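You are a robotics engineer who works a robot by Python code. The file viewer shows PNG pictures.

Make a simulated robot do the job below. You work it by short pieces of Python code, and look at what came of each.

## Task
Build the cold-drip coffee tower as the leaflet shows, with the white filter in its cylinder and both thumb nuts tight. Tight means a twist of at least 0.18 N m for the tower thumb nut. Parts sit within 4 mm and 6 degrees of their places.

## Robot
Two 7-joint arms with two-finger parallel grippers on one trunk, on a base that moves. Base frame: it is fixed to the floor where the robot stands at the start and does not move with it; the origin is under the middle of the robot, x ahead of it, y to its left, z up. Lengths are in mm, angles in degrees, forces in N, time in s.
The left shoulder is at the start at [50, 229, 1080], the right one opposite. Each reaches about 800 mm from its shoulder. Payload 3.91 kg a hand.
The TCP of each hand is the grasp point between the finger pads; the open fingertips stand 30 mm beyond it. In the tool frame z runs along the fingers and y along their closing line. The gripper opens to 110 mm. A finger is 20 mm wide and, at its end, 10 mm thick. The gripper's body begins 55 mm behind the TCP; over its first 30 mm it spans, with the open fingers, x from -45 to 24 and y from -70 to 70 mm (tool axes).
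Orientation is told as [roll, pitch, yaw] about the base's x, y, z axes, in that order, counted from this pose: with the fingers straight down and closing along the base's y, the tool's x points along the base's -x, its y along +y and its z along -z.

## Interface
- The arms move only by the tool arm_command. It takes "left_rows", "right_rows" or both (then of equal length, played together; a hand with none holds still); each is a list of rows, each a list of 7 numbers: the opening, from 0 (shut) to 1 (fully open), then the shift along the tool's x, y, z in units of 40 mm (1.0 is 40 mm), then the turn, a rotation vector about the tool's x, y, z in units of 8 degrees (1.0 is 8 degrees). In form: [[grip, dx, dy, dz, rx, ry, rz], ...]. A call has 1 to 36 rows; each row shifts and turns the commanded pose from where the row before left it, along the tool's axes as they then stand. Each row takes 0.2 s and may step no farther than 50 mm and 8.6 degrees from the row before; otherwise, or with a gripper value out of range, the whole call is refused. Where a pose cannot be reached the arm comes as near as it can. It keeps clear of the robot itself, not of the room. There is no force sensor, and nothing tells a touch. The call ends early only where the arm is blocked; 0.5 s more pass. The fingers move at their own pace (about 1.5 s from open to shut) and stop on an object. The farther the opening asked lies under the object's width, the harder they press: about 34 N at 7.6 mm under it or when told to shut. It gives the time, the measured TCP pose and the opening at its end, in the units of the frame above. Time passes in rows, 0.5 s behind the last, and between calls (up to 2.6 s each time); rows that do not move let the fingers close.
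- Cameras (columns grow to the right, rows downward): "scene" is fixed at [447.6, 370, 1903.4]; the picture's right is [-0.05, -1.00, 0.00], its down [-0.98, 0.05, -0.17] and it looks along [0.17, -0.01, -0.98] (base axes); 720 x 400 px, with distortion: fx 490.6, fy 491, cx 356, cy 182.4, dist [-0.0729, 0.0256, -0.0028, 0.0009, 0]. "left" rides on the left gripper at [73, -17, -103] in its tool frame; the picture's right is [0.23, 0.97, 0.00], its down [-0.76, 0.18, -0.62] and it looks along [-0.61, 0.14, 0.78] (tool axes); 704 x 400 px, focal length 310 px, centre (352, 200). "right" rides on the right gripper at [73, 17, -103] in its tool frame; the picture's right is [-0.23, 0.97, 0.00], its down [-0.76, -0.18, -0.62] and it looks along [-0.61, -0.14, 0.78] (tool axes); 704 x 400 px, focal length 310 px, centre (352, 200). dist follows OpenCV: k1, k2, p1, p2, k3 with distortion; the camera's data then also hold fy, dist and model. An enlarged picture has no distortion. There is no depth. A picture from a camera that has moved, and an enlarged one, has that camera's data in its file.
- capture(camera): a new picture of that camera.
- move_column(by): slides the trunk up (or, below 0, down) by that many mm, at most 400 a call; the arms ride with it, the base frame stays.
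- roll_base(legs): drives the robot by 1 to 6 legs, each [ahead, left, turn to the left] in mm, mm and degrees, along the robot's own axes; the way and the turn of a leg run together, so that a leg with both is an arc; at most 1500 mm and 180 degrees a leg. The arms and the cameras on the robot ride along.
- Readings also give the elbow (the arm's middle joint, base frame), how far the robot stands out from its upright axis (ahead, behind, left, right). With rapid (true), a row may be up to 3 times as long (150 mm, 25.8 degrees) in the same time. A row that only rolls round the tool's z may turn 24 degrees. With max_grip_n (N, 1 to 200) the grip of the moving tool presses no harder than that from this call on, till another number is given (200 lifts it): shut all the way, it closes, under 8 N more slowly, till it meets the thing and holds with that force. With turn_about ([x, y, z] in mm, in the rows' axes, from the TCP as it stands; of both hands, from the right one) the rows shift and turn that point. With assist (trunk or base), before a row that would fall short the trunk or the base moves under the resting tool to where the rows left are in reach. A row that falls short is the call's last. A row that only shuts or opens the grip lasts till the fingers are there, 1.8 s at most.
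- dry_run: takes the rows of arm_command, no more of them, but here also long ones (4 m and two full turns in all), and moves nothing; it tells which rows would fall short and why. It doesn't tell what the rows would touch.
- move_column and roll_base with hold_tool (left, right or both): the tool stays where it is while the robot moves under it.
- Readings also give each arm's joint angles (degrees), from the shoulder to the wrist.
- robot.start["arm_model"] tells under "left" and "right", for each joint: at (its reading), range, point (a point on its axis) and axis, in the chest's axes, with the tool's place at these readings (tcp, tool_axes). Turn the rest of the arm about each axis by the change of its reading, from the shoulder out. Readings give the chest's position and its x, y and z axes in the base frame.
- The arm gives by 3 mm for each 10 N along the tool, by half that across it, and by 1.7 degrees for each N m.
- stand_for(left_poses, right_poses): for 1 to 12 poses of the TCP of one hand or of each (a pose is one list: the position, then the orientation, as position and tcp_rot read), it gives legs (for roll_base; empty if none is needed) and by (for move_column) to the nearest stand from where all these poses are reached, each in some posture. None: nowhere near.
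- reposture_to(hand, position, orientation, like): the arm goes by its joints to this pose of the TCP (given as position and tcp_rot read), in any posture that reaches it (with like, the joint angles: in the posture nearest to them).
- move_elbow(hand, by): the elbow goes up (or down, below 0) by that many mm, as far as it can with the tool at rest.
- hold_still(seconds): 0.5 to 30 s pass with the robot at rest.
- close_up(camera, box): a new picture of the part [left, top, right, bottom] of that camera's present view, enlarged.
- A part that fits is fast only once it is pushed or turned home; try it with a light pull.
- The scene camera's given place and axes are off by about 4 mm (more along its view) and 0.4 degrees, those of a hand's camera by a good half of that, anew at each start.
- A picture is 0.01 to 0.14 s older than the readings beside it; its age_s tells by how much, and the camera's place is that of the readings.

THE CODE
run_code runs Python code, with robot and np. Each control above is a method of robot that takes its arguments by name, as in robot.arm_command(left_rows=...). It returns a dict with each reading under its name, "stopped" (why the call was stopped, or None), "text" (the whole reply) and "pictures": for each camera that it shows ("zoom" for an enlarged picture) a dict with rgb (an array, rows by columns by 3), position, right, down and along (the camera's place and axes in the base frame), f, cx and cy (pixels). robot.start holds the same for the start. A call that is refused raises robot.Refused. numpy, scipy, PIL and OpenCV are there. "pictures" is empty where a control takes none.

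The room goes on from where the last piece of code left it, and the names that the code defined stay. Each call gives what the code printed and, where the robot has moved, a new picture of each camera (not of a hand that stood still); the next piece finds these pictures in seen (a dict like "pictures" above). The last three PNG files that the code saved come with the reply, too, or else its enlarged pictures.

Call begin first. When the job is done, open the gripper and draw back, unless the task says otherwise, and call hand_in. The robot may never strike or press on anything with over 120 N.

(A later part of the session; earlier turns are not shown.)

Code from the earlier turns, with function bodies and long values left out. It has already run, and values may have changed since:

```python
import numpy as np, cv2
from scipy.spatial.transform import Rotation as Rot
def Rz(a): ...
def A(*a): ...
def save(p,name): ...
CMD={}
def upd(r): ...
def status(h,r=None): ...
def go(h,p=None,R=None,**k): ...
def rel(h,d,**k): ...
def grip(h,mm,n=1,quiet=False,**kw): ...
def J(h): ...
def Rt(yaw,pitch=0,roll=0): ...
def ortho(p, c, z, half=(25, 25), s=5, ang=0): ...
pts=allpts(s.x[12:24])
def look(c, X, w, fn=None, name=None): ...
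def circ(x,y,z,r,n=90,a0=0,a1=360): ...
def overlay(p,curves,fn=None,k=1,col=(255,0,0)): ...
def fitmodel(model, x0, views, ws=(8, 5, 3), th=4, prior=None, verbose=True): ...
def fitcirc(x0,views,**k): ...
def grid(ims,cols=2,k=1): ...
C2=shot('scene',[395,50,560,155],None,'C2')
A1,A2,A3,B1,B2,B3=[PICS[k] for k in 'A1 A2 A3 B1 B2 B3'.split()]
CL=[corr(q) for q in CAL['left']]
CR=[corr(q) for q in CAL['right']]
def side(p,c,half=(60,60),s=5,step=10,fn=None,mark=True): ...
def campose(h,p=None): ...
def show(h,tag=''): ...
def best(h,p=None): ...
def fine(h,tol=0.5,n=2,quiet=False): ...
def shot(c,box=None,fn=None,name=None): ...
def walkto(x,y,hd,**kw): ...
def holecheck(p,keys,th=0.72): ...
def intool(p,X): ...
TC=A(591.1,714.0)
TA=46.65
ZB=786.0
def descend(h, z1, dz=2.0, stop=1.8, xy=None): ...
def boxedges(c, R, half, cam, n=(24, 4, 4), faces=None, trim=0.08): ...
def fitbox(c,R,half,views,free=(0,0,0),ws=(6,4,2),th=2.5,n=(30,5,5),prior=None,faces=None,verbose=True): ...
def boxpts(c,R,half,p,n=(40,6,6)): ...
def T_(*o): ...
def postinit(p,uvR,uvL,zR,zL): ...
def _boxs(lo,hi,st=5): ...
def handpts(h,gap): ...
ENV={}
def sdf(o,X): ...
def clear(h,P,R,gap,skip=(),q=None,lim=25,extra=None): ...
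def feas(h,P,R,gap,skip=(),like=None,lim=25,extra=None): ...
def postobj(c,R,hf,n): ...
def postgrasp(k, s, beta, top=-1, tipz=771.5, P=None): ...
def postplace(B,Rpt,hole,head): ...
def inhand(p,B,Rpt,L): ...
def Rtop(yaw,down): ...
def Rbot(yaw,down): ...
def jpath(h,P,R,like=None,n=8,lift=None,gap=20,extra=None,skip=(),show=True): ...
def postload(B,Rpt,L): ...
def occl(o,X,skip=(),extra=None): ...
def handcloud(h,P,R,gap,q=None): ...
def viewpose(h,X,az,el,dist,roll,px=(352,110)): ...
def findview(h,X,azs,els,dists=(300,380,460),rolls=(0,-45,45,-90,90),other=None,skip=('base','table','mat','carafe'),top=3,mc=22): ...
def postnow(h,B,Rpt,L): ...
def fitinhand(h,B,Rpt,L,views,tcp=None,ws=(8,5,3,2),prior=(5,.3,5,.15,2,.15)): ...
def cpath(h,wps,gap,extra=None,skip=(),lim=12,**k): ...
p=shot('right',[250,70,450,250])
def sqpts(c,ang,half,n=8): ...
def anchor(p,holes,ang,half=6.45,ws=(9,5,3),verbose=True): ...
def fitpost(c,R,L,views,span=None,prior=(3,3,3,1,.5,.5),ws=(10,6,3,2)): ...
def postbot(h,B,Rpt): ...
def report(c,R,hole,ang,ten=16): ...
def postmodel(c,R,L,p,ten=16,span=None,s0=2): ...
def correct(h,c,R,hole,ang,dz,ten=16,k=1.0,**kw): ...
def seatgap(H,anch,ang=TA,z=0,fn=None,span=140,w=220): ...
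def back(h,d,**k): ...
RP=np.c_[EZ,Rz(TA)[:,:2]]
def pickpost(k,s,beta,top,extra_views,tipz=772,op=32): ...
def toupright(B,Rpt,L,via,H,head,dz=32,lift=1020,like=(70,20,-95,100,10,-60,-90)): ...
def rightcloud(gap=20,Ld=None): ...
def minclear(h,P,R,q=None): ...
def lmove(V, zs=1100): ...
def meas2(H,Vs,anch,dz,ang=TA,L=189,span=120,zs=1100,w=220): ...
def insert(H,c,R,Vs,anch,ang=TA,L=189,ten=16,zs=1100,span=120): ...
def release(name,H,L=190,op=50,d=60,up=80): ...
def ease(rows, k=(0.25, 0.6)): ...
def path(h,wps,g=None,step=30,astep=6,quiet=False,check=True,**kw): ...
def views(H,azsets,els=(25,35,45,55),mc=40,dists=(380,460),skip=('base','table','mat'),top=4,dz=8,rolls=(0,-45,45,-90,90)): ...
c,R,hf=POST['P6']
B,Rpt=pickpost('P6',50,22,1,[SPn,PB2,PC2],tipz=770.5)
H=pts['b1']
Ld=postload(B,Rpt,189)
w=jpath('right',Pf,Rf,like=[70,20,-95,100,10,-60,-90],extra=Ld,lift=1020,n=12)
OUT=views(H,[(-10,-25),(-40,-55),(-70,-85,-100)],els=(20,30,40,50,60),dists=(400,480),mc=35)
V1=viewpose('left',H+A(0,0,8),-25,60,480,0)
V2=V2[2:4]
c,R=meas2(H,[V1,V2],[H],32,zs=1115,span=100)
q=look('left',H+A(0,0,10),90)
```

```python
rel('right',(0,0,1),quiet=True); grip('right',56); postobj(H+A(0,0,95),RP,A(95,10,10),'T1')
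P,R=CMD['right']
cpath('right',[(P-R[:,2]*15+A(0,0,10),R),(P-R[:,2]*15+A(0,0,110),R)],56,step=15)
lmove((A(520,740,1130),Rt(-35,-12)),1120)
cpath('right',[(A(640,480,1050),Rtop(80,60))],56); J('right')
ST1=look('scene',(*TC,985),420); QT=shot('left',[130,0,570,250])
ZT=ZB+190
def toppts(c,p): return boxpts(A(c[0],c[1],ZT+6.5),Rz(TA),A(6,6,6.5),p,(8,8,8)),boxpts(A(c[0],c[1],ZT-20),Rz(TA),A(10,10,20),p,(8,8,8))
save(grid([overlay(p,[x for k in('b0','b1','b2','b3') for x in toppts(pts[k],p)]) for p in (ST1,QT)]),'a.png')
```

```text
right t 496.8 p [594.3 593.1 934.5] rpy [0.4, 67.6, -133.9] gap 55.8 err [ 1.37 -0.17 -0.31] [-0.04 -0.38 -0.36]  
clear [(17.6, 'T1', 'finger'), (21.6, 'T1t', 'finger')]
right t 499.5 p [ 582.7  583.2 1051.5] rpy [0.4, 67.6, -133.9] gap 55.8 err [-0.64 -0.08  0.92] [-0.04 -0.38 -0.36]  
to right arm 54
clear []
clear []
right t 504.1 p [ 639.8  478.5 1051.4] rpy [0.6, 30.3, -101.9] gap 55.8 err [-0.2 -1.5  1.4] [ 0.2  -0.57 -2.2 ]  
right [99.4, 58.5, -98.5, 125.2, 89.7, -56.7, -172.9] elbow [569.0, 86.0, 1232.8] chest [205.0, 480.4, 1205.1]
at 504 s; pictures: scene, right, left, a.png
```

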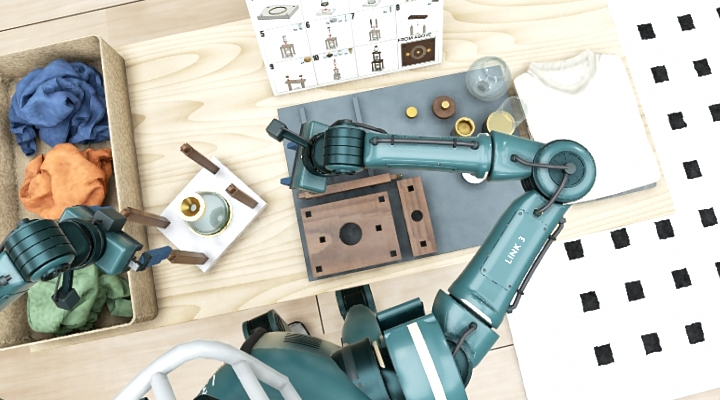

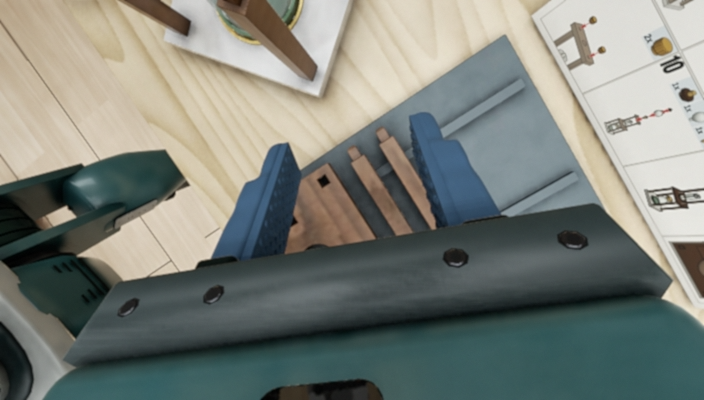

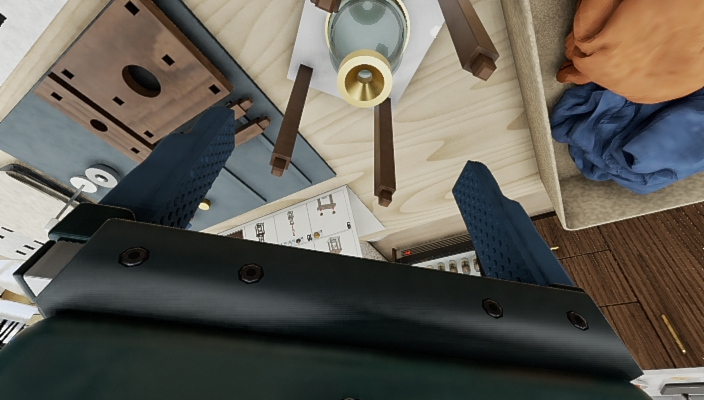

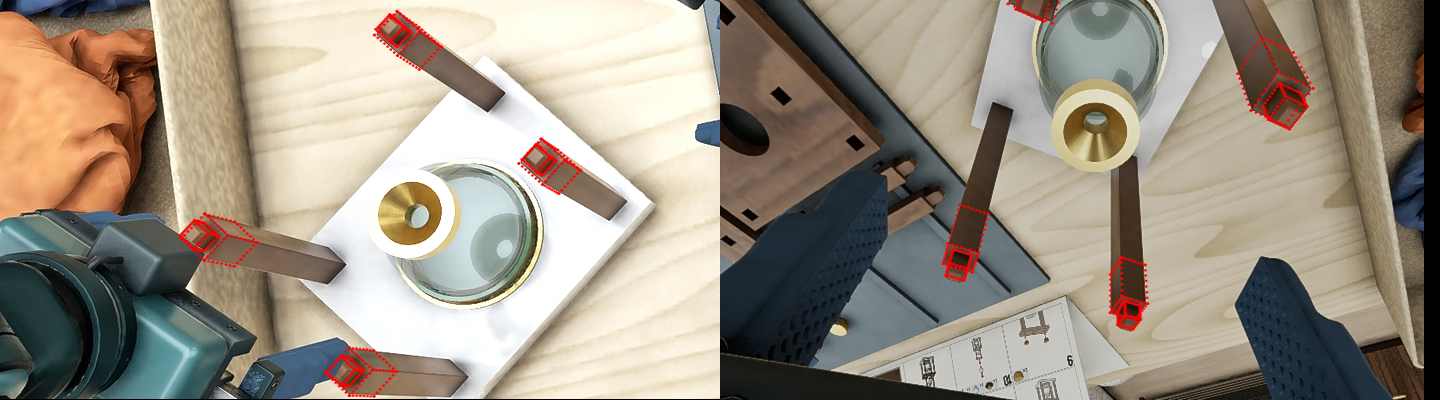

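```python
SC=A(528.8,388.45,809.1); SA=9.14
cpath('right',[(A(600,440,1030),Rt(180,10)),(A(520,380,1000),Rt(99.14))],56,g=80/110); fine('right'); J('right')
p=shot('right',[150,0,560,233]); holecheck(p,['s0','s1','s2','s3','s4','s5'],th=.68)
VS_=[p,CL[8],CL[9],CL[10],CR[0],CR[1],CR[3],CR[4]]
xh=fitcirc([*SC,26.5],VS_,ws=(5,3,2))
c,R,hf=fitbox(SC-A(0,0,9),Rz(SA),A(78,100,9),VS_,free=(1,1,1),n=(20,20,3),ws=(8,5,3,2),prior=[5,5,5,.1,.1,1,5,5,5]); print(c,hf,np.degrees(np.arctan2(R[1,0],R[0,0])))
save(grid([overlay(q,[boxpts(c,R,hf,q,(30,30,3)),circ(*xh)]) for q in (p,CL[9])],1),'a.png')
```

```text
clear []
DRY: right hand would fall short: row 30 (row 30: joint 4 at its end (1 is at the shoulder); short by 4.0 mm and 2.0 degrees; the last pose is in reach with the trunk moved by 50.0 mm; with assist the robot looks for a place from which the rows are in reach)
Traceback (most recent call last):
  File "code85", line 3, in <module>
    cpath('right',[(A(600,440,1030),Rt(180,10)),(A(520,380,1000),Rt(99.14))],56,g=80/110); fine('right'); J('right')
    ~~~~~^^^^^^^^^^^^^^^^^^^^^^^^^^^^^^^^^^^^^^^^^^^^^^^^^^^^^^^^^^^^^^^^^^^^^^^^^^^^^^^^
RuntimeError: not in reach
at 504 s; pictures: scene
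```

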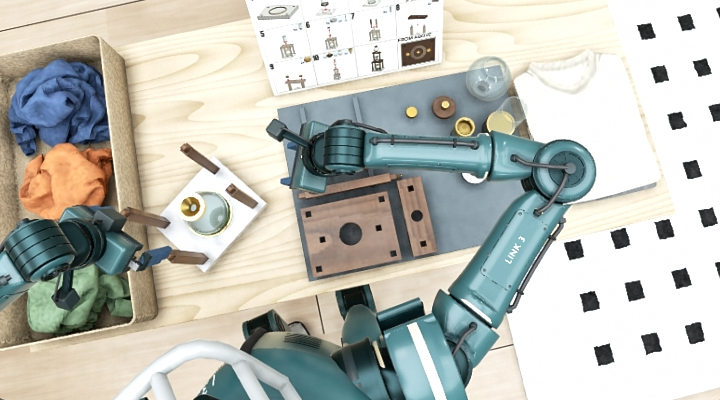

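```python
cpath('right',[(A(620,440,1020),Rt(180,10)),(A(570,380,990),Rt(99.14))],56,g=80/110); fine('right'); J('right')
p=shot('right',[150,0,600,255]); holecheck(p,['s0','s1','s2','s3','s4','s5'],th=.68)
VS_=[p,CL[8],CL[9],CL[10],CR[0],CR[1],CR[3],CR[4]]
xh=fitcirc([*SC,26.5],VS_,ws=(5,3,2))
c,R,hf=fitbox(SC-A(0,0,9),Rz(SA),A(78,100,9),VS_,free=(1,1,1),n=(20,20,3),ws=(8,5,3,2),prior=[5,5,5,.1,.1,1,5,5,5]); print(c,hf,np.degrees(np.arctan2(R[1,0],R[0,0])))
save(grid([overlay(q,[boxpts(c,R,hf,q,(30,30,3)),circ(*xh)]) for q in (p,CL[9])],1),'a.png')
```

```text
clear []
right t 510.6 p [570.6 380.7 990.3] rpy [-0.2, -0.1, 98.7] gap 79.5 err [0.6 0.7 0.3] [ 0.13 -0.18 -0.44]  
fine right [570.07 379.5  990.11] [ 0.28 -0.06 99.43] err [ 0.07 -0.5   0.11] [0.01 0.29 0.29]
right [96.1, 60.2, -102.7, 135.0, 87.3, -82.6, -7.3] elbow [565.1, 82.7, 1217.7] chest [204.8, 479.0, 1204.4]
s0 [-0.05 -1.27] 13.2 13.2
s4 [ 0.06 -1.43] 12.8 13.0
[529.08 388.   806.95  25.83] n [90, 89, 90, 90, 90, 90, 90, 90] med 0.47 inl 0.88
[-0.33 -0.6   5.37 -0.04 -0.34  0.01  0.87  0.39 -7.8 ] n [44, 57, 62, 80, 72, 68, 72, 77] med 0.34 inl 0.83
[528.57 387.81 805.47] [ 78.87 100.39   1.2 ] 9.146648633162204
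at 512 s; pictures: scene, right, a.png
```

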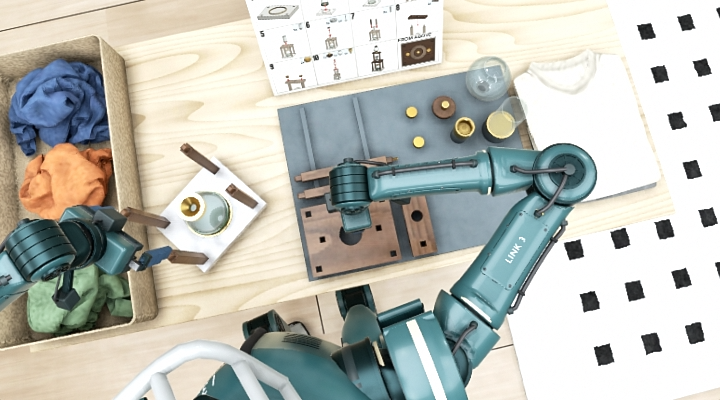

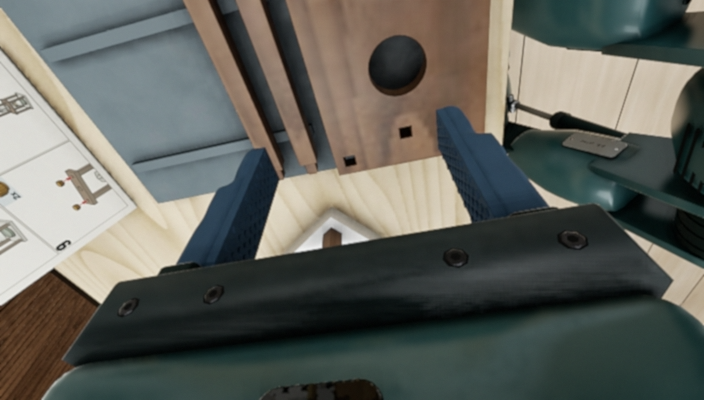

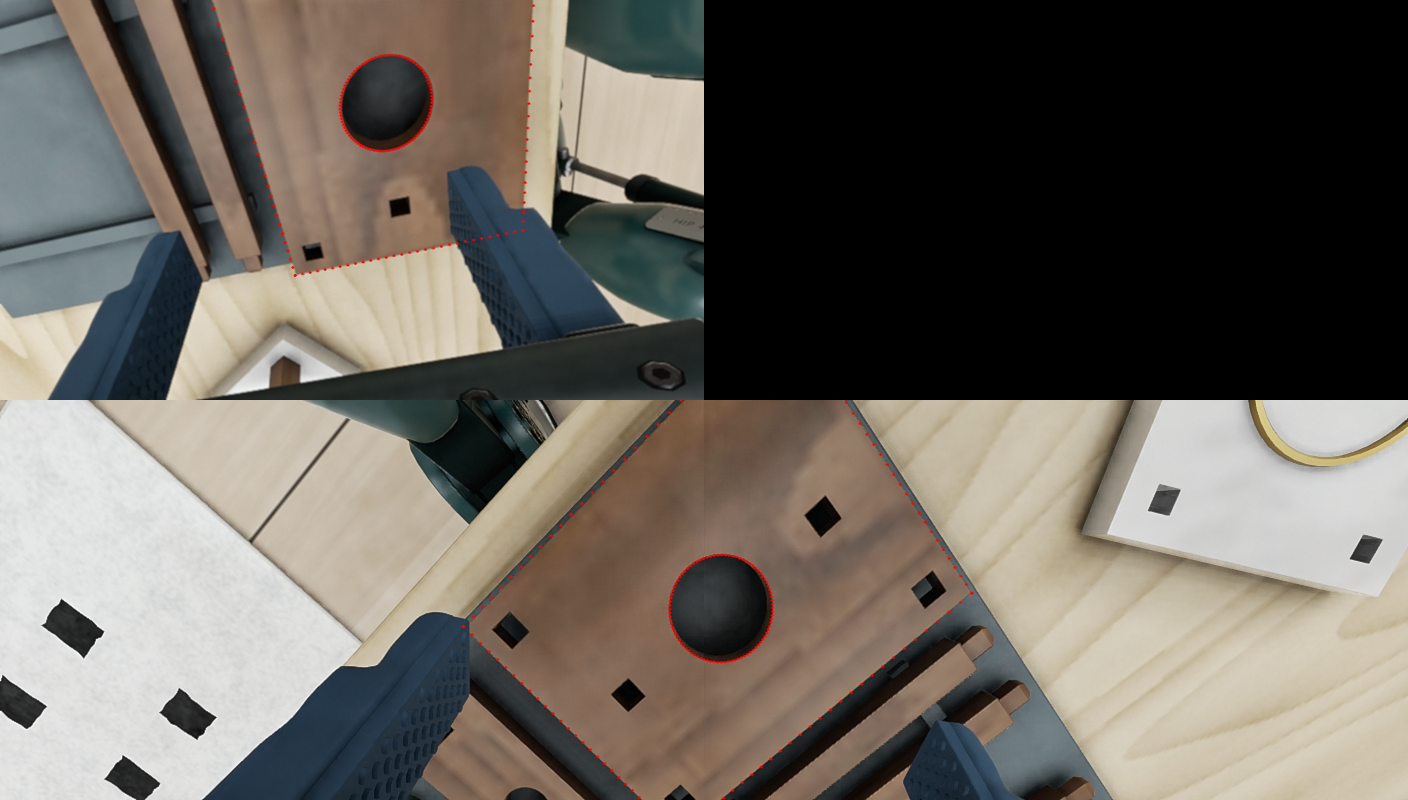

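```python
SC=A(528.8,388.0,808.3); es=Rz(SA)[:,0]
Pg=SC+es*51+A(0,0,-17.5+29.5); Rg=Rt(SA+90)
print(clear('right',Pg,Rg,64,skip=['shelf']))
go('right',Pg+A(0,0,40),Rg,g=64/110); fine('right')
go('right',Pg,step=8); fine('right',n=1)
grip('right',0); grip('right',0)
rel('right',(0,0,15),step=5); upd(robot.hold_still(seconds=1)); status('right')
p=shot('right',[60,0,660,340],'a.png')
```

```text
[(7.1, 'U1', 'finger'), (10.7, 'U1t', 'finger'), (22.1, 'mat', 'finger')]
right t 513.9 p [576.8 395.4 860.6] rpy [-0.2, 0.1, 99.5] gap 64.0 err [-2.35 -0.7   0.3 ] [-0.07 -0.21  0.36]  
fine right [578.7  395.71 859.59] [-0.12  0.05 98.87] err [-0.45 -0.39 -0.71] [-0.03 -0.13 -0.27]
right t 516.9 p [579.8 395.1 819.2] rpy [-0.1, 0.0, 98.9] gap 64.0 err [ 0.65 -1.   -1.1 ] [ 0.02 -0.1  -0.24]  
fine right [578.38 396.79 821.63] [ 0.02  0.11 99.36] err [-0.77  0.69  1.33] [-0.11  0.    0.22]
right t 518.9 p [579.  396.5 821. ] rpy [-0.1, 0.1, 99.4] gap 52.0 err [-0.15  0.4   0.7 ] [-0.08 -0.11  0.26]  
right t 519.2 p [579.  396.5 821. ] rpy [-0.1, 0.1, 99.4] gap 52.0 err [-0.15  0.4   0.7 ] [-0.08 -0.11  0.26]  
right t 520.1 p [577.9 396.4 835.8] rpy [-0.2, -0.1, 99.4] gap 52.0 err [-1.25  0.3   0.5 ] [ 0.13 -0.18  0.26]  
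right t 521.1 p [579.2 396.3 835.5] rpy [-0.1, -0.1, 99.4] gap 52.0 err [0.05 0.2  0.2 ] [ 0.11 -0.08  0.26]
at 521 s; pictures: scene, right, a.png
```

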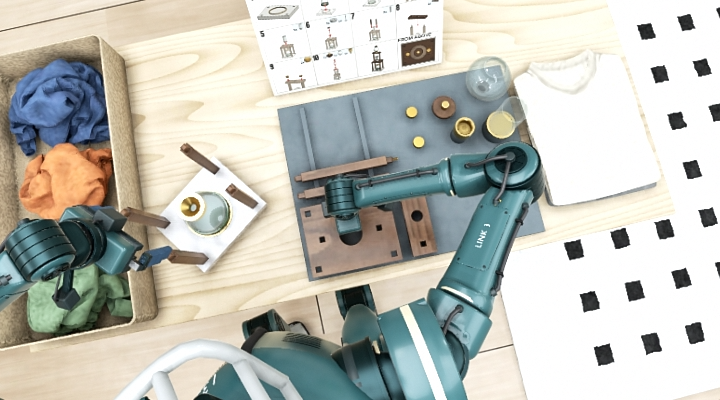

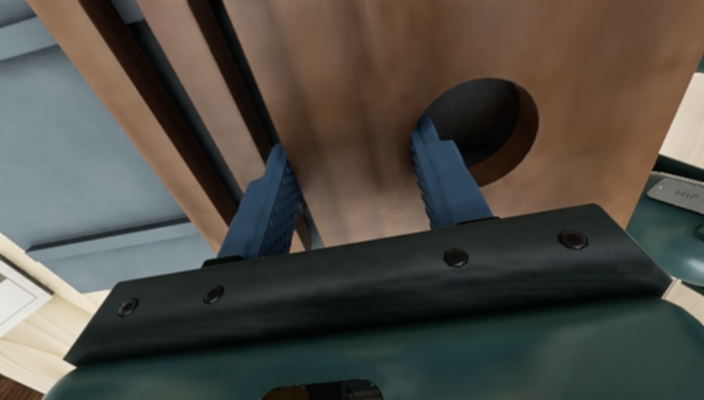

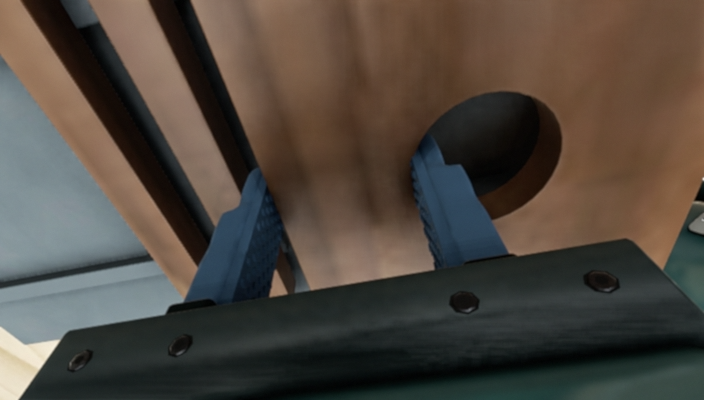

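```python
lib22=r'''
def plate_model(holes,rr,half):
    X=[];T=[]
    for a,b in holes:
        s=sqpts((a,b,0),0,6.5,7); X.append(s[0]); T.append(s[1])
    X.append(circ(0,0,0,rr,40)); T.append(circ(0,0,0,rr,40,1,361))
    for k in range(4):
        a,b=(half if k%2==0 else half[::-1]); t=np.linspace(-.9,.9,16)*b
        X.append(np.c_[np.full(16,a),t,0*t]@Rz(90*k).T); T.append(np.c_[np.full(16,a),t+.5,0*t]@Rz(90*k).T)
    return np.vstack(X),np.vstack(T)
SHM=plate_model([(62,84),(62,-84),(-62,-84),(-62,84),(0,64),(0,-64)],26,(78,100))
def fitrigid(M,c,R,views,prior=(3,3,3,1,1,1),ws=(10,6,3,2),th=2.5):
    def pz(x): return c+x[:3],Rot.from_rotvec(np.radians(x[3:])).as_matrix()@R
    def model(x,p): cc,Rm=pz(x); return [cc+a@Rm.T for a in M]
    x=fitmodel(model,np.zeros(6),views,ws=ws,th=th,prior=prior); cc,Rm=pz(x)
    print('c',cc,'rpy',Rot.from_matrix(Rm).as_euler('xyz',degrees=True)); return cc,Rm,model(x,None)[0]
'''
exec(lib22)
SB=Rg.T@(SC-Pg); SR=Rg.T@Rz(SA); ENV.pop('shelf')
Ls=SB+_boxs((-78,-100,-18),(78,100,0),8)@SR.T
def shelfpose(c,ang): R=Rz(ang)@SR.T; return A(c)-R@SB,R
lmove((A(420,820,1110),Rt(-40,-30)),1120)
cpath('right',[(CMD['right'][0]+A(0,0,50),None)],52,Ls,step=15,lim=5)
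cpath('right',[shelfpose((620,420,930),SA+15),shelfpose((640,440,1040),TA)],52,Ls,step=20); fine('right'); J('right')
P,R=best('right'); c0,R0s=P+R@SB,R@SR
q=look('left',c0,420); s_=look('scene',c0,420); p=shot('right',[60,0,660,340])
c,Rm,X=fitrigid(SHM,c0,R0s,[q,s_,p])
save(grid([overlay(k,[X]) for k in (q,s_,p)]),'a.png')
```

```text
to right arm 242
clear []
clear []
right t 525.0 p [578.7 397.3 884.2] rpy [-0.2, -0.1, 99.4] gap 52.0 err [-0.45  1.2  -1.1 ] [ 0.13 -0.18  0.26]  
clear []
right t 528.2 p [ 672.2  477.9 1053. ] rpy [0.1, 0.0, 136.6] gap 52.0 err [-2.81  0.81  1.  ] [-0.07  0.07 -0.05]  
fine right [ 674.14  477.06 1051.65] [  0.17  -0.02 136.53] err [-0.87 -0.03 -0.35] [-0.11  0.14 -0.12]
right [100.8, 38.7, -95.6, 103.9, 98.6, -89.3, -54.3] elbow [614.9, 181.5, 1247.1] chest [205.4, 479.5, 1197.1]
[ 0.32 -0.81  0.78  0.08  0.33 -0.09] n [129, 243, 74] med 0.28 inl 0.92
c [ 639.34  439.21 1040.59] rpy [ 0.31  0.34 46.44]
at 530 s; pictures: scene, right, left, a.png
```

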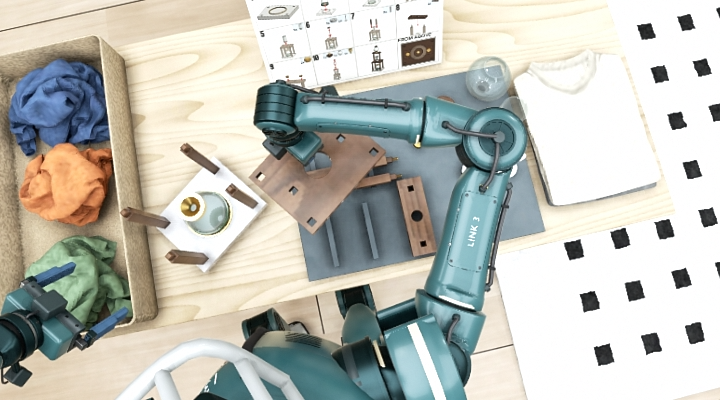

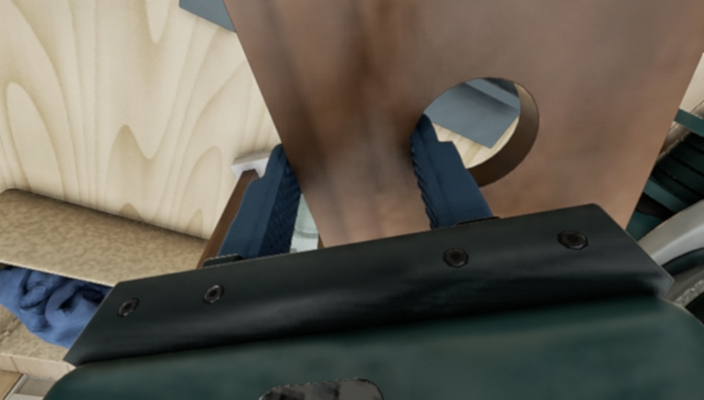

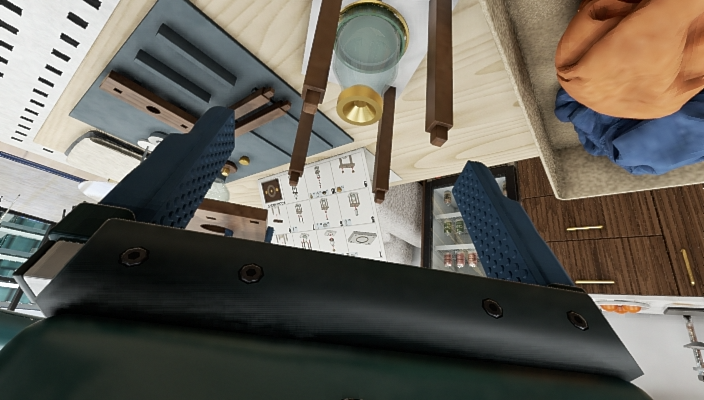

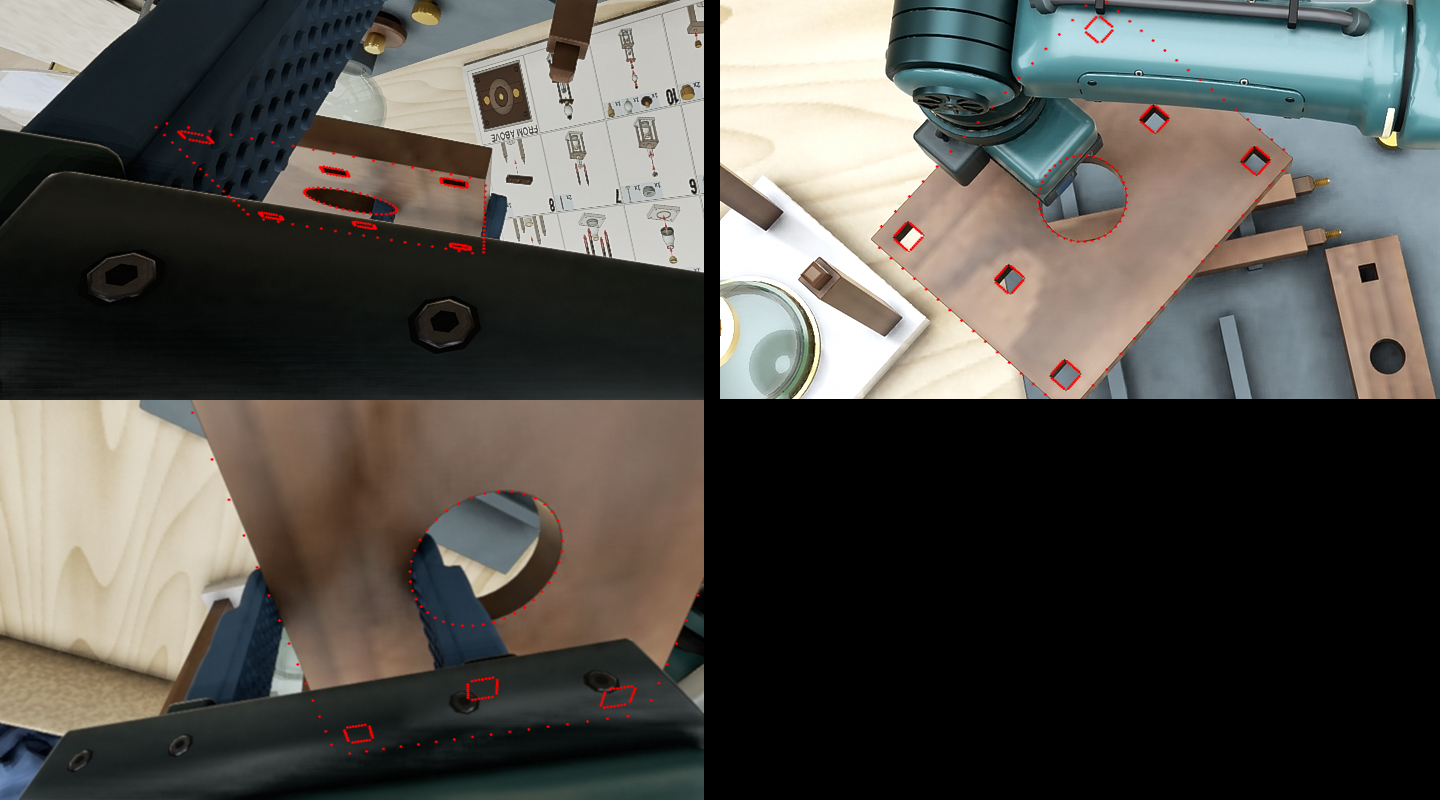

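```python
SB=R.T@(c-P); SR=R.T@Rm
TOPV={}; ims=[]
for k in ('b0','b1','b2','b3'):
    X=A(*pts[k][:2],ZT+8); a=look('scene',X,190); b=look('left',X,110); TOPV[k]=(a,b)
    ims+=[ortho(a,X,ZT+16,(22,22),8,TA)[0],ortho(b,X,ZT+16,(22,22),8,TA)[0]]
for im in ims:
    for s in(4,6): cv2.rectangle(im,(176-8*s,176-8*s),(176+8*s,176+8*s),(255,0,0),1)
save(grid(ims[0::2]+ims[1::2],4),'a.png')
```

```text
at 530 s; pictures: a.png
```

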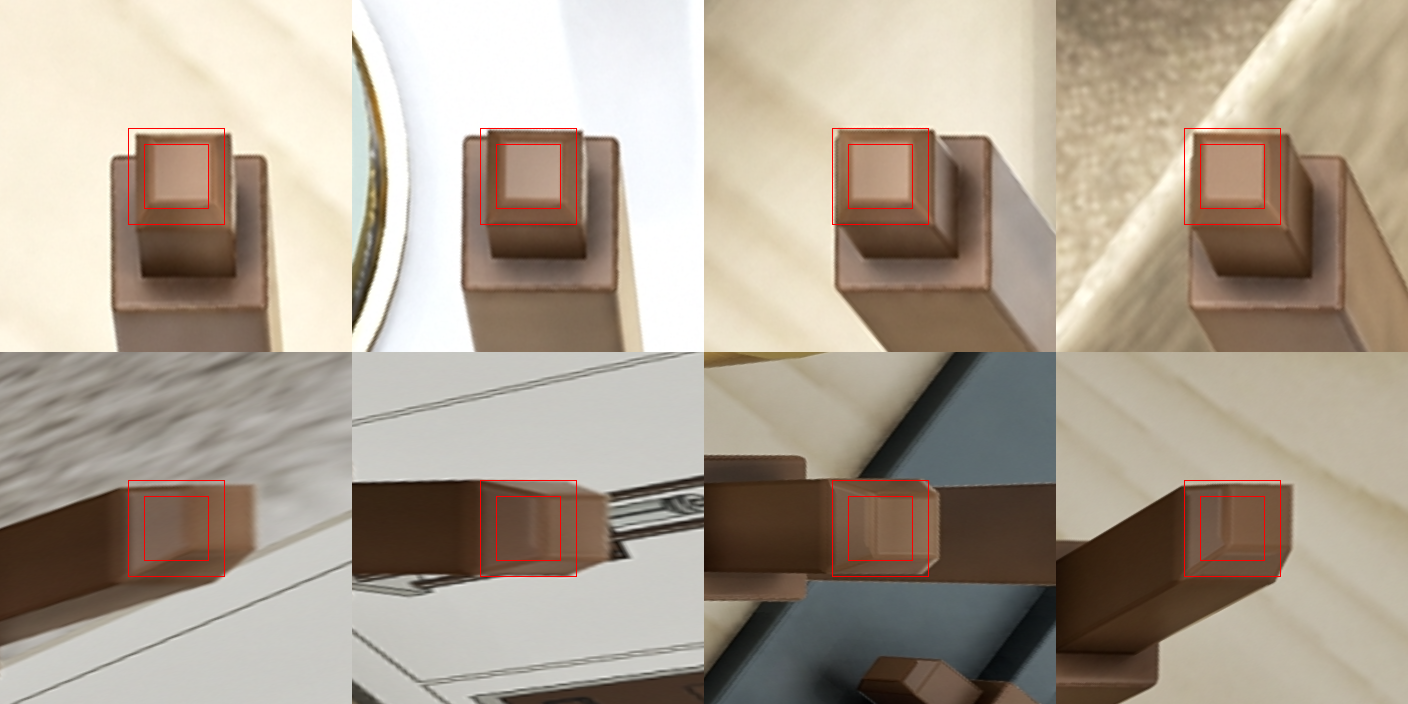

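```python
SHM=plate_model([(62,84),(62,-84),(-62,-84),(-62,84),(0,64),(0,-64)],26,(76.5,99))
Ls=SB+_boxs((-78,-100,-18),(78,100,0),8)@SR.T
lmove((A(400,830,1120),Rt(-38,-30)),1120)
cpath('right',[shelfpose((*TC,1040),TA)],52,Ls,step=20); 
go('right',*shelfpose((*TC,1020),TA),step=6); fine('right'); J('right')
def shelfmeas():
    P,R=best('right'); c0,R0s=P+R@SB,R@SR; print('by arm',c0,Rot.from_matrix(R0s).as_euler('xyz',degrees=True))
    q=look('left',c0,400); s_=look('scene',c0,380)
    c,Rm,X=fitrigid(SHM,c0,R0s,[s_],prior=(3,3,.3,.1,.1,1)); 
    c2,Rm2,X2=fitrigid(SHM,c0,R0s,[q],prior=(3,3,.3,.3,.3,1))
    save(grid([overlay(s_,[X]),overlay(q,[X2])]),'a.png'); return c,Rm
c,Rm=shelfmeas()
```

```text
to right arm 347
clear []
clear [(29.0, 'T0t', 'load'), (29.0, 'T1t', 'load'), (29.0, 'T2t', 'load'), (29.0, 'T3t', 'load')]
right t 534.7 p [ 627.8  752.3 1049.7] rpy [-0.3, 0.4, 136.6] gap 52.0 err [ 2.13  0.33 -1.67] [ 0.02 -0.17 -0.14]  
right t 535.7 p [ 625.9  753.1 1029.1] rpy [-0.3, 0.4, 136.5] gap 52.0 err [ 0.23  1.13 -2.27] [ 0.02 -0.17 -0.24]  
fine right [ 624.31  751.79 1031.27] [ -0.05   0.24 137.06] err [-1.36 -0.18 -0.1 ] [-0.05  0.12  0.32]
right [96.0, -13.9, -95.3, 53.3, 98.4, -88.2, -52.7] elbow [574.2, 453.2, 1229.1] chest [205.9, 479.9, 1199.2]
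by arm [ 589.93  713.62 1020.01] [ 0.06  0.12 46.97]
[-0.45  0.08  0.09  0.05  0.01 -0.02] n [242] med 0.27 inl 0.83
c [ 589.48  713.7  1020.1 ] rpy [ 0.1   0.09 46.95]
[-2.78  1.4   0.07 -0.1  -0.19 -0.09] n [267] med 0.27 inl 0.91
c [ 587.15  715.02 1020.08] rpy [-0.15  0.06 46.88]
at 537 s; pictures: scene, right, left, a.png
```

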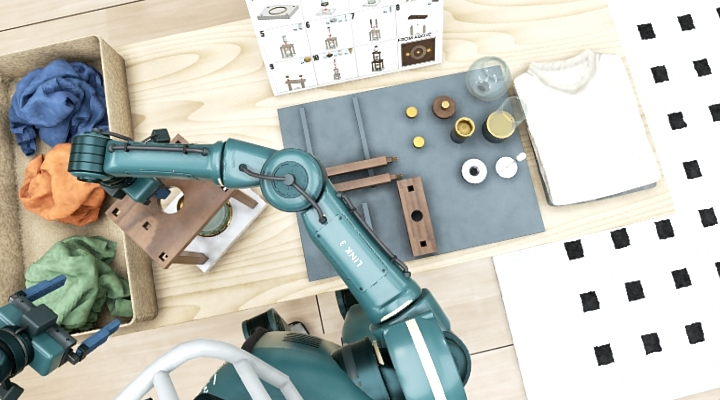

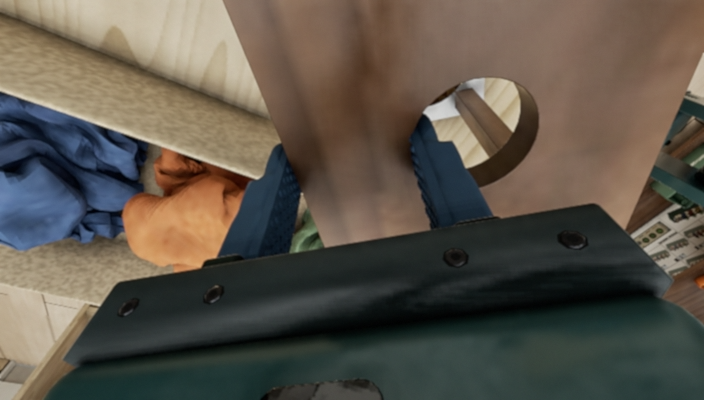

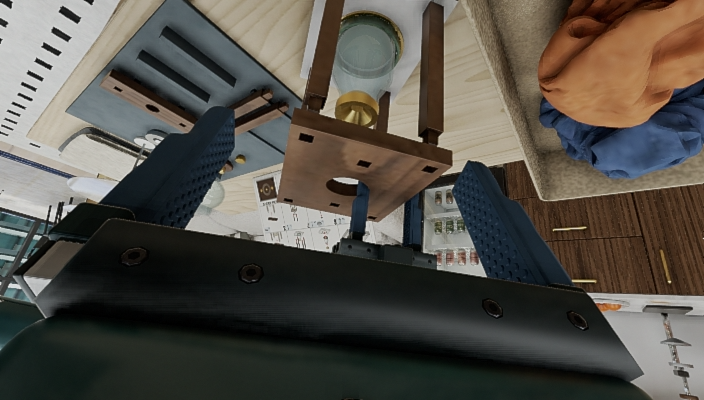

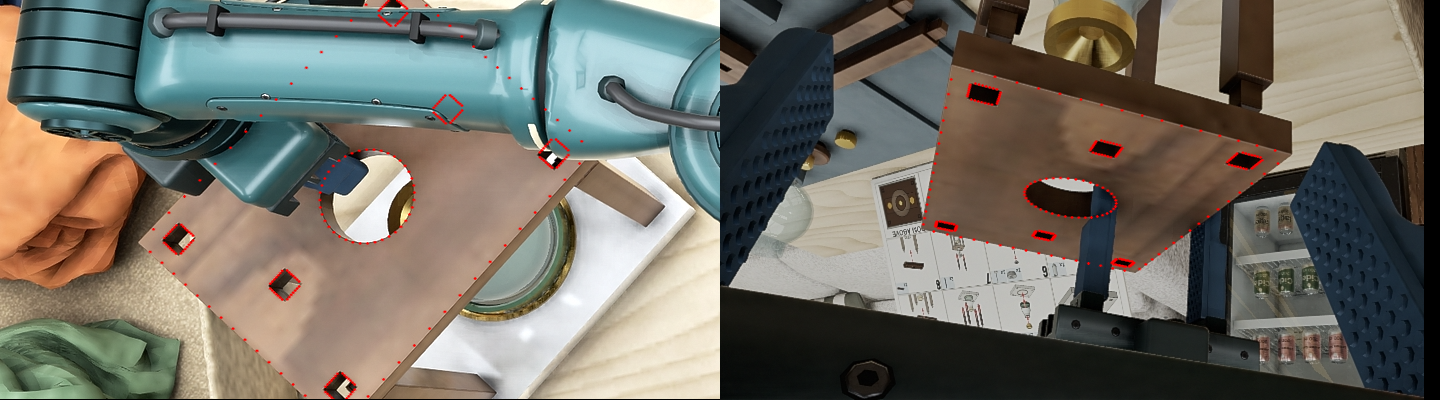

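```python
def shelfcorr(c,Rm,tgt,z,k=1):
    yaw=np.degrees(np.arctan2(Rm[1,0],Rm[0,0]))-TA; dR=Rz(-yaw*k); P,R=CMD['right']
    go('right',c+k*(A(*tgt,c[2])-c)+A(0,0,z-c[2])+dR@(P-c),dR@R,step=4); upd(robot.hold_still(seconds=.5))
TG=(591.5,713.8)
shelfcorr(c,Rm,TG,1014); c,Rm=shelfmeas()
```

```text
right t 538.1 p [ 627.6  753.2 1025.5] rpy [-0.3, 0.2, 136.6] gap 52.0 err [-0.29  1.32  0.23] [ 0.16 -0.02  0.17]  
by arm [ 593.32  714.45 1013.51] [ 0.08 -0.13 46.5 ]
[-0.7  -0.07  0.06  0.08 -0.01 -0.15] n [234] med 0.43 inl 0.79
c [ 592.62  714.37 1013.56] rpy [ 0.13 -0.19 46.35]
[-2.84  0.85  0.28 -0.07 -0.19 -0.22] n [267] med 0.31 inl 0.89
c [ 590.49  715.3  1013.78] rpy [-0.1  -0.21 46.27]
at 539 s; pictures: scene, right, a.png
```

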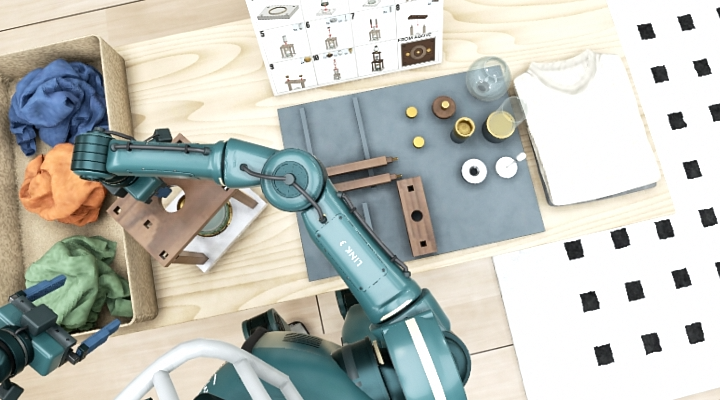

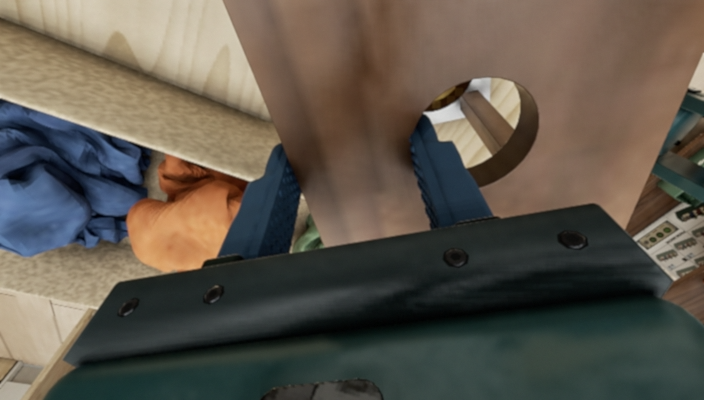

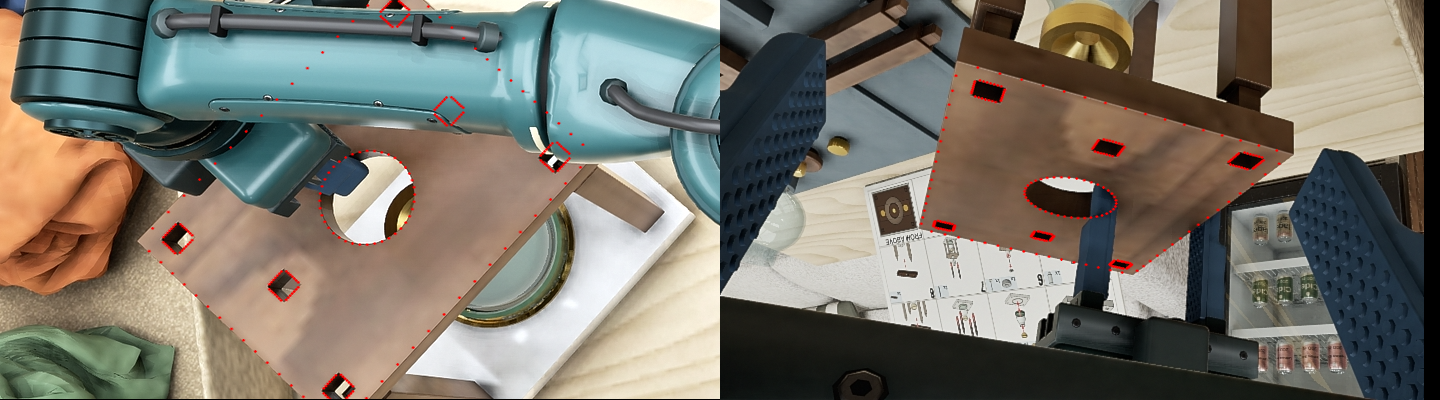

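```python
shelfcorr(c,Rm,TG,1012.5,k=0.65)
z0=CMD['right'][0][2]
lag=descend('right',z0-22,dz=2,stop=2.5); print('down',z0-CMD['right'][0][2],lag)
c,Rm=shelfmeas()
```

```text
right t 539.0 p [ 627.3  753.4 1025.4] rpy [-0.3, 0.2, 136.6] gap 52.0 err [0.27 1.77 1.19] [ 0.16 -0.02 -0.03]  
z 1022.2 err [0.69 0.55 0.29] fk [ 0.8  -0.36  0.8 ] [ 0.14 -0.04 -0.04] 52.0 
z 1020.2 err [0.79 0.72 0.36] fk [ 0.03 -0.29  0.02] [ 0.13 -0.11 -0.12] 52.0 
z 1018.2 err [ 0.46 -0.36  0.44] fk [-0.42 -0.57 -0.07] [ 0.14 -0.13 -0.04] 52.0 
z 1016.2 err [-0.3   0.13  0.65] fk [ 0.01 -0.82  0.1 ] [ 0.11 -0.09 -0.12] 52.0 
z 1014.2 err [ 0.28 -0.33  0.72] fk [ 0.3  -0.93  0.93] [ 0.2  -0.1  -0.13] 52.0 
z 1012.2 err [-0.16 -0.56  0.96] fk [ 0.06 -1.36  0.12] [ 0.12  0.01 -0.11] 52.0 
z 1010.2 err [ 0.76 -0.07  0.6 ] fk [ 0.74 -0.88  0.23] [ 0.17 -0.06 -0.11] 52.0 
z 1008.2 err [-0.93  0.95  0.05] fk [-0.19  0.17  0.84] [ 0.03 -0.09 -0.07] 52.0 
z 1006.2 err [-0.5  -0.46  0.13] fk [ 0.1  -1.08  0.04] [ 0.16  0.06 -0.07] 52.0 
z 1004.2 err [-0.19 -0.1   1.97] fk [ 0.58 -1.23  1.6 ] [ 0.06  0.2  -0.07] 52.0 
z 1002.2 err [-0.32 -0.01  4.02] fk [ 0.08 -1.07  3.18] [ 0.04  0.22 -0.04] 52.0 
down 22.0 4.021209216354237
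by arm [591.99 713.75 994.97] [ 0.19  0.12 46.5 ]
[-0.81 -0.17 -0.02  0.02 -0.   -0.11] n [232] med 0.26 inl 0.81
c [591.18 713.58 994.95] rpy [ 0.19  0.11 46.4 ]
[-3.03  1.04 -0.1  -0.1  -0.1  -0.15] n [268] med 0.37 inl 0.91
c [588.97 714.79 994.86] rpy [ 0.05  0.13 46.35]
at 546 s; pictures: scene, right, a.png
```

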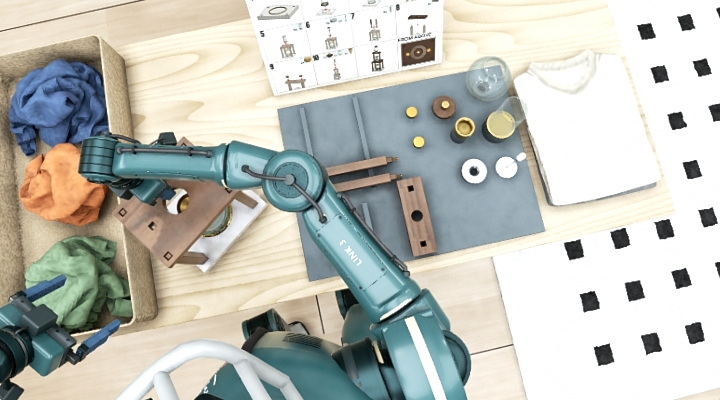

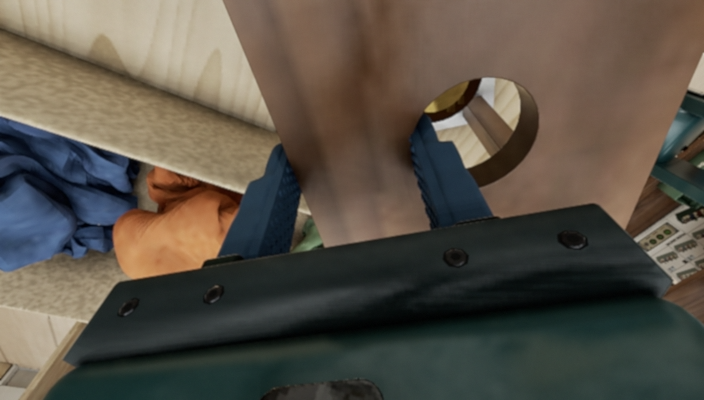

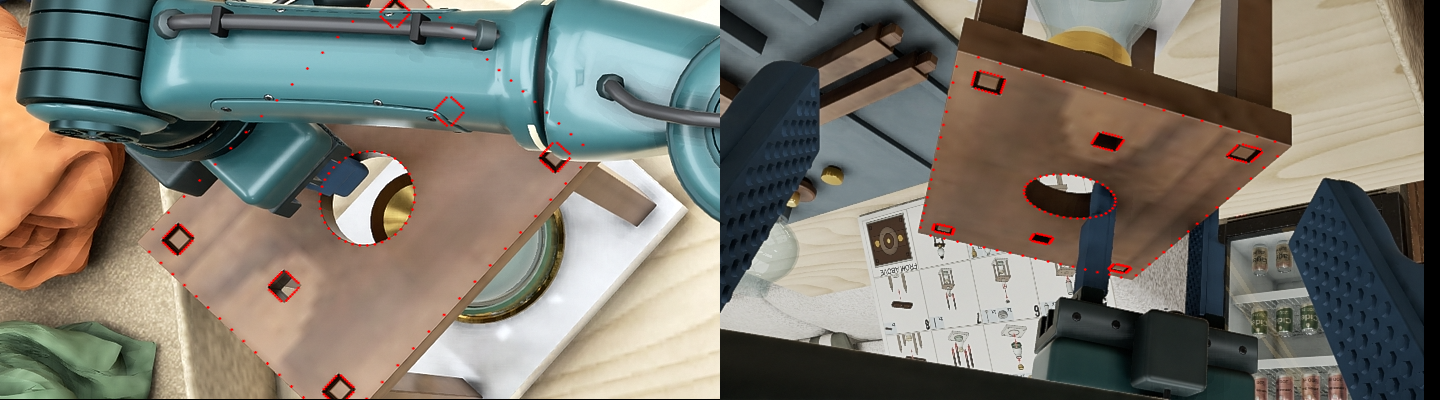

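```python
rel('right',(0,0,3),quiet=True); grip('right',68); rel('right',(0,0,40),step=10); rel('right',(0,0,20))
ZS=994.5; ENV['shelfT']=('box',A(*TC,ZS-9),Rz(TA),A(76,99,9))
cpath('right',[(A(600,690,1090),Rt(80))],68); upd(robot.hold_still(seconds=.5))
p=shot('right',[100,0,610,290]); q=look('left',(*TC,ZS),400)
c,Rm,X=fitrigid(SHM,A(*TC,ZS),Rz(TA),[p],prior=(3,3,3,.1,.1,1))
cpath('right',[(A(680,400,1080),Rt(50)),(A(750,31,1020),Rt(10))],68,g=80/110); fine('right'); J('right')
s_=look('scene',(*TC,ZS),380); c,Rm,X=fitrigid(SHM,A(*TC,ZS),Rz(TA),[s_],prior=(3,3,.1,.1,.1,1)); SHS=c.copy()
c,Rm,X=fitrigid(SHM,A(*TC,ZS),Rz(TA),[s_,p,q],prior=(3,3,3,.1,.1,1))
E1=look('right',(763,31,870),220)
xt=fitcirc([763,31.5,923,28.5],[E1,C2,A3,B3],ws=(6,3,2),th=1.5); xf=fitcirc([762.7,30.6,817,33.1],[E1,C2,A3,A2],ws=(4,2))
save(grid([overlay(s_,[X]),overlay(E1,[circ(*xt),circ(*xf)]),side(B3,(763,31,870),(70,65),3)]),'a.png')
```

```text
right t 546.9 p [ 626.6  750.9 1006.1] rpy [-0.1, 0.1, 136.6] gap 68.0 err [-0.43 -0.73  0.89] [ 0.08  0.19 -0.03]  
right t 548.1 p [ 627.7  750.  1046.8] rpy [-0.1, 0.1, 136.6] gap 68.0 err [ 0.67 -1.63  1.59] [ 0.08  0.19 -0.03]  
right t 549.0 p [ 627.   751.  1064.7] rpy [-0.1, 0.1, 136.6] gap 68.0 err [-0.03 -0.63 -0.51] [ 0.08  0.19 -0.03]  
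clear []
right t 551.9 p [ 599.6  687.7 1091.5] rpy [0.0, -0.2, 80.3] gap 68.0 err [-0.4 -2.3  1.5] [ 0.2  -0.03  0.3 ]  
[ 1.06 -1.27 -0.08 -0.04 -0.03 -0.12] n [196] med 0.28 inl 0.9
c [592.16 712.73 994.42] rpy [-0.05  0.01 46.53]
clear []
right t 558.1 p [ 752.2   30.5 1021.7] rpy [0.1, -0.2, 10.2] gap 80.3 err [ 2.2 -0.5  1.7] [ 0.13 -0.18  0.2 ]  
fine right [ 749.5    31.2  1020.14] [-0.17 -0.03 10.13] err [-0.5   0.2   0.14] [-0.16 -0.06  0.13]
right [100.9, 86.5, -99.5, 79.8, 90.2, -91.5, 0.7] elbow [453.9, -3.9, 1201.6] chest [205.8, 480.8, 1197.9]
[ 0.13 -0.37  0.02  0.11 -0.02 -0.11] n [237] med 0.21 inl 0.84
c [591.23 713.63 994.52] rpy [ 0.06 -0.09 46.54]
[ 0.3  -0.31 -0.95 -0.01 -0.26 -0.15] n [231, 178, 256] med 0.47 inl 0.81
c [591.4  713.69 993.55] rpy [-0.2  -0.17 46.5 ]
[761.94  30.96 923.88  28.72] n [89, 77, 89, 79] med 0.46 inl 0.77
[762.06  31.07 817.34  32.93] n [90, 90, 90, 90] med 0.26 inl 0.88
at 560 s; pictures: scene, right, a.png
```

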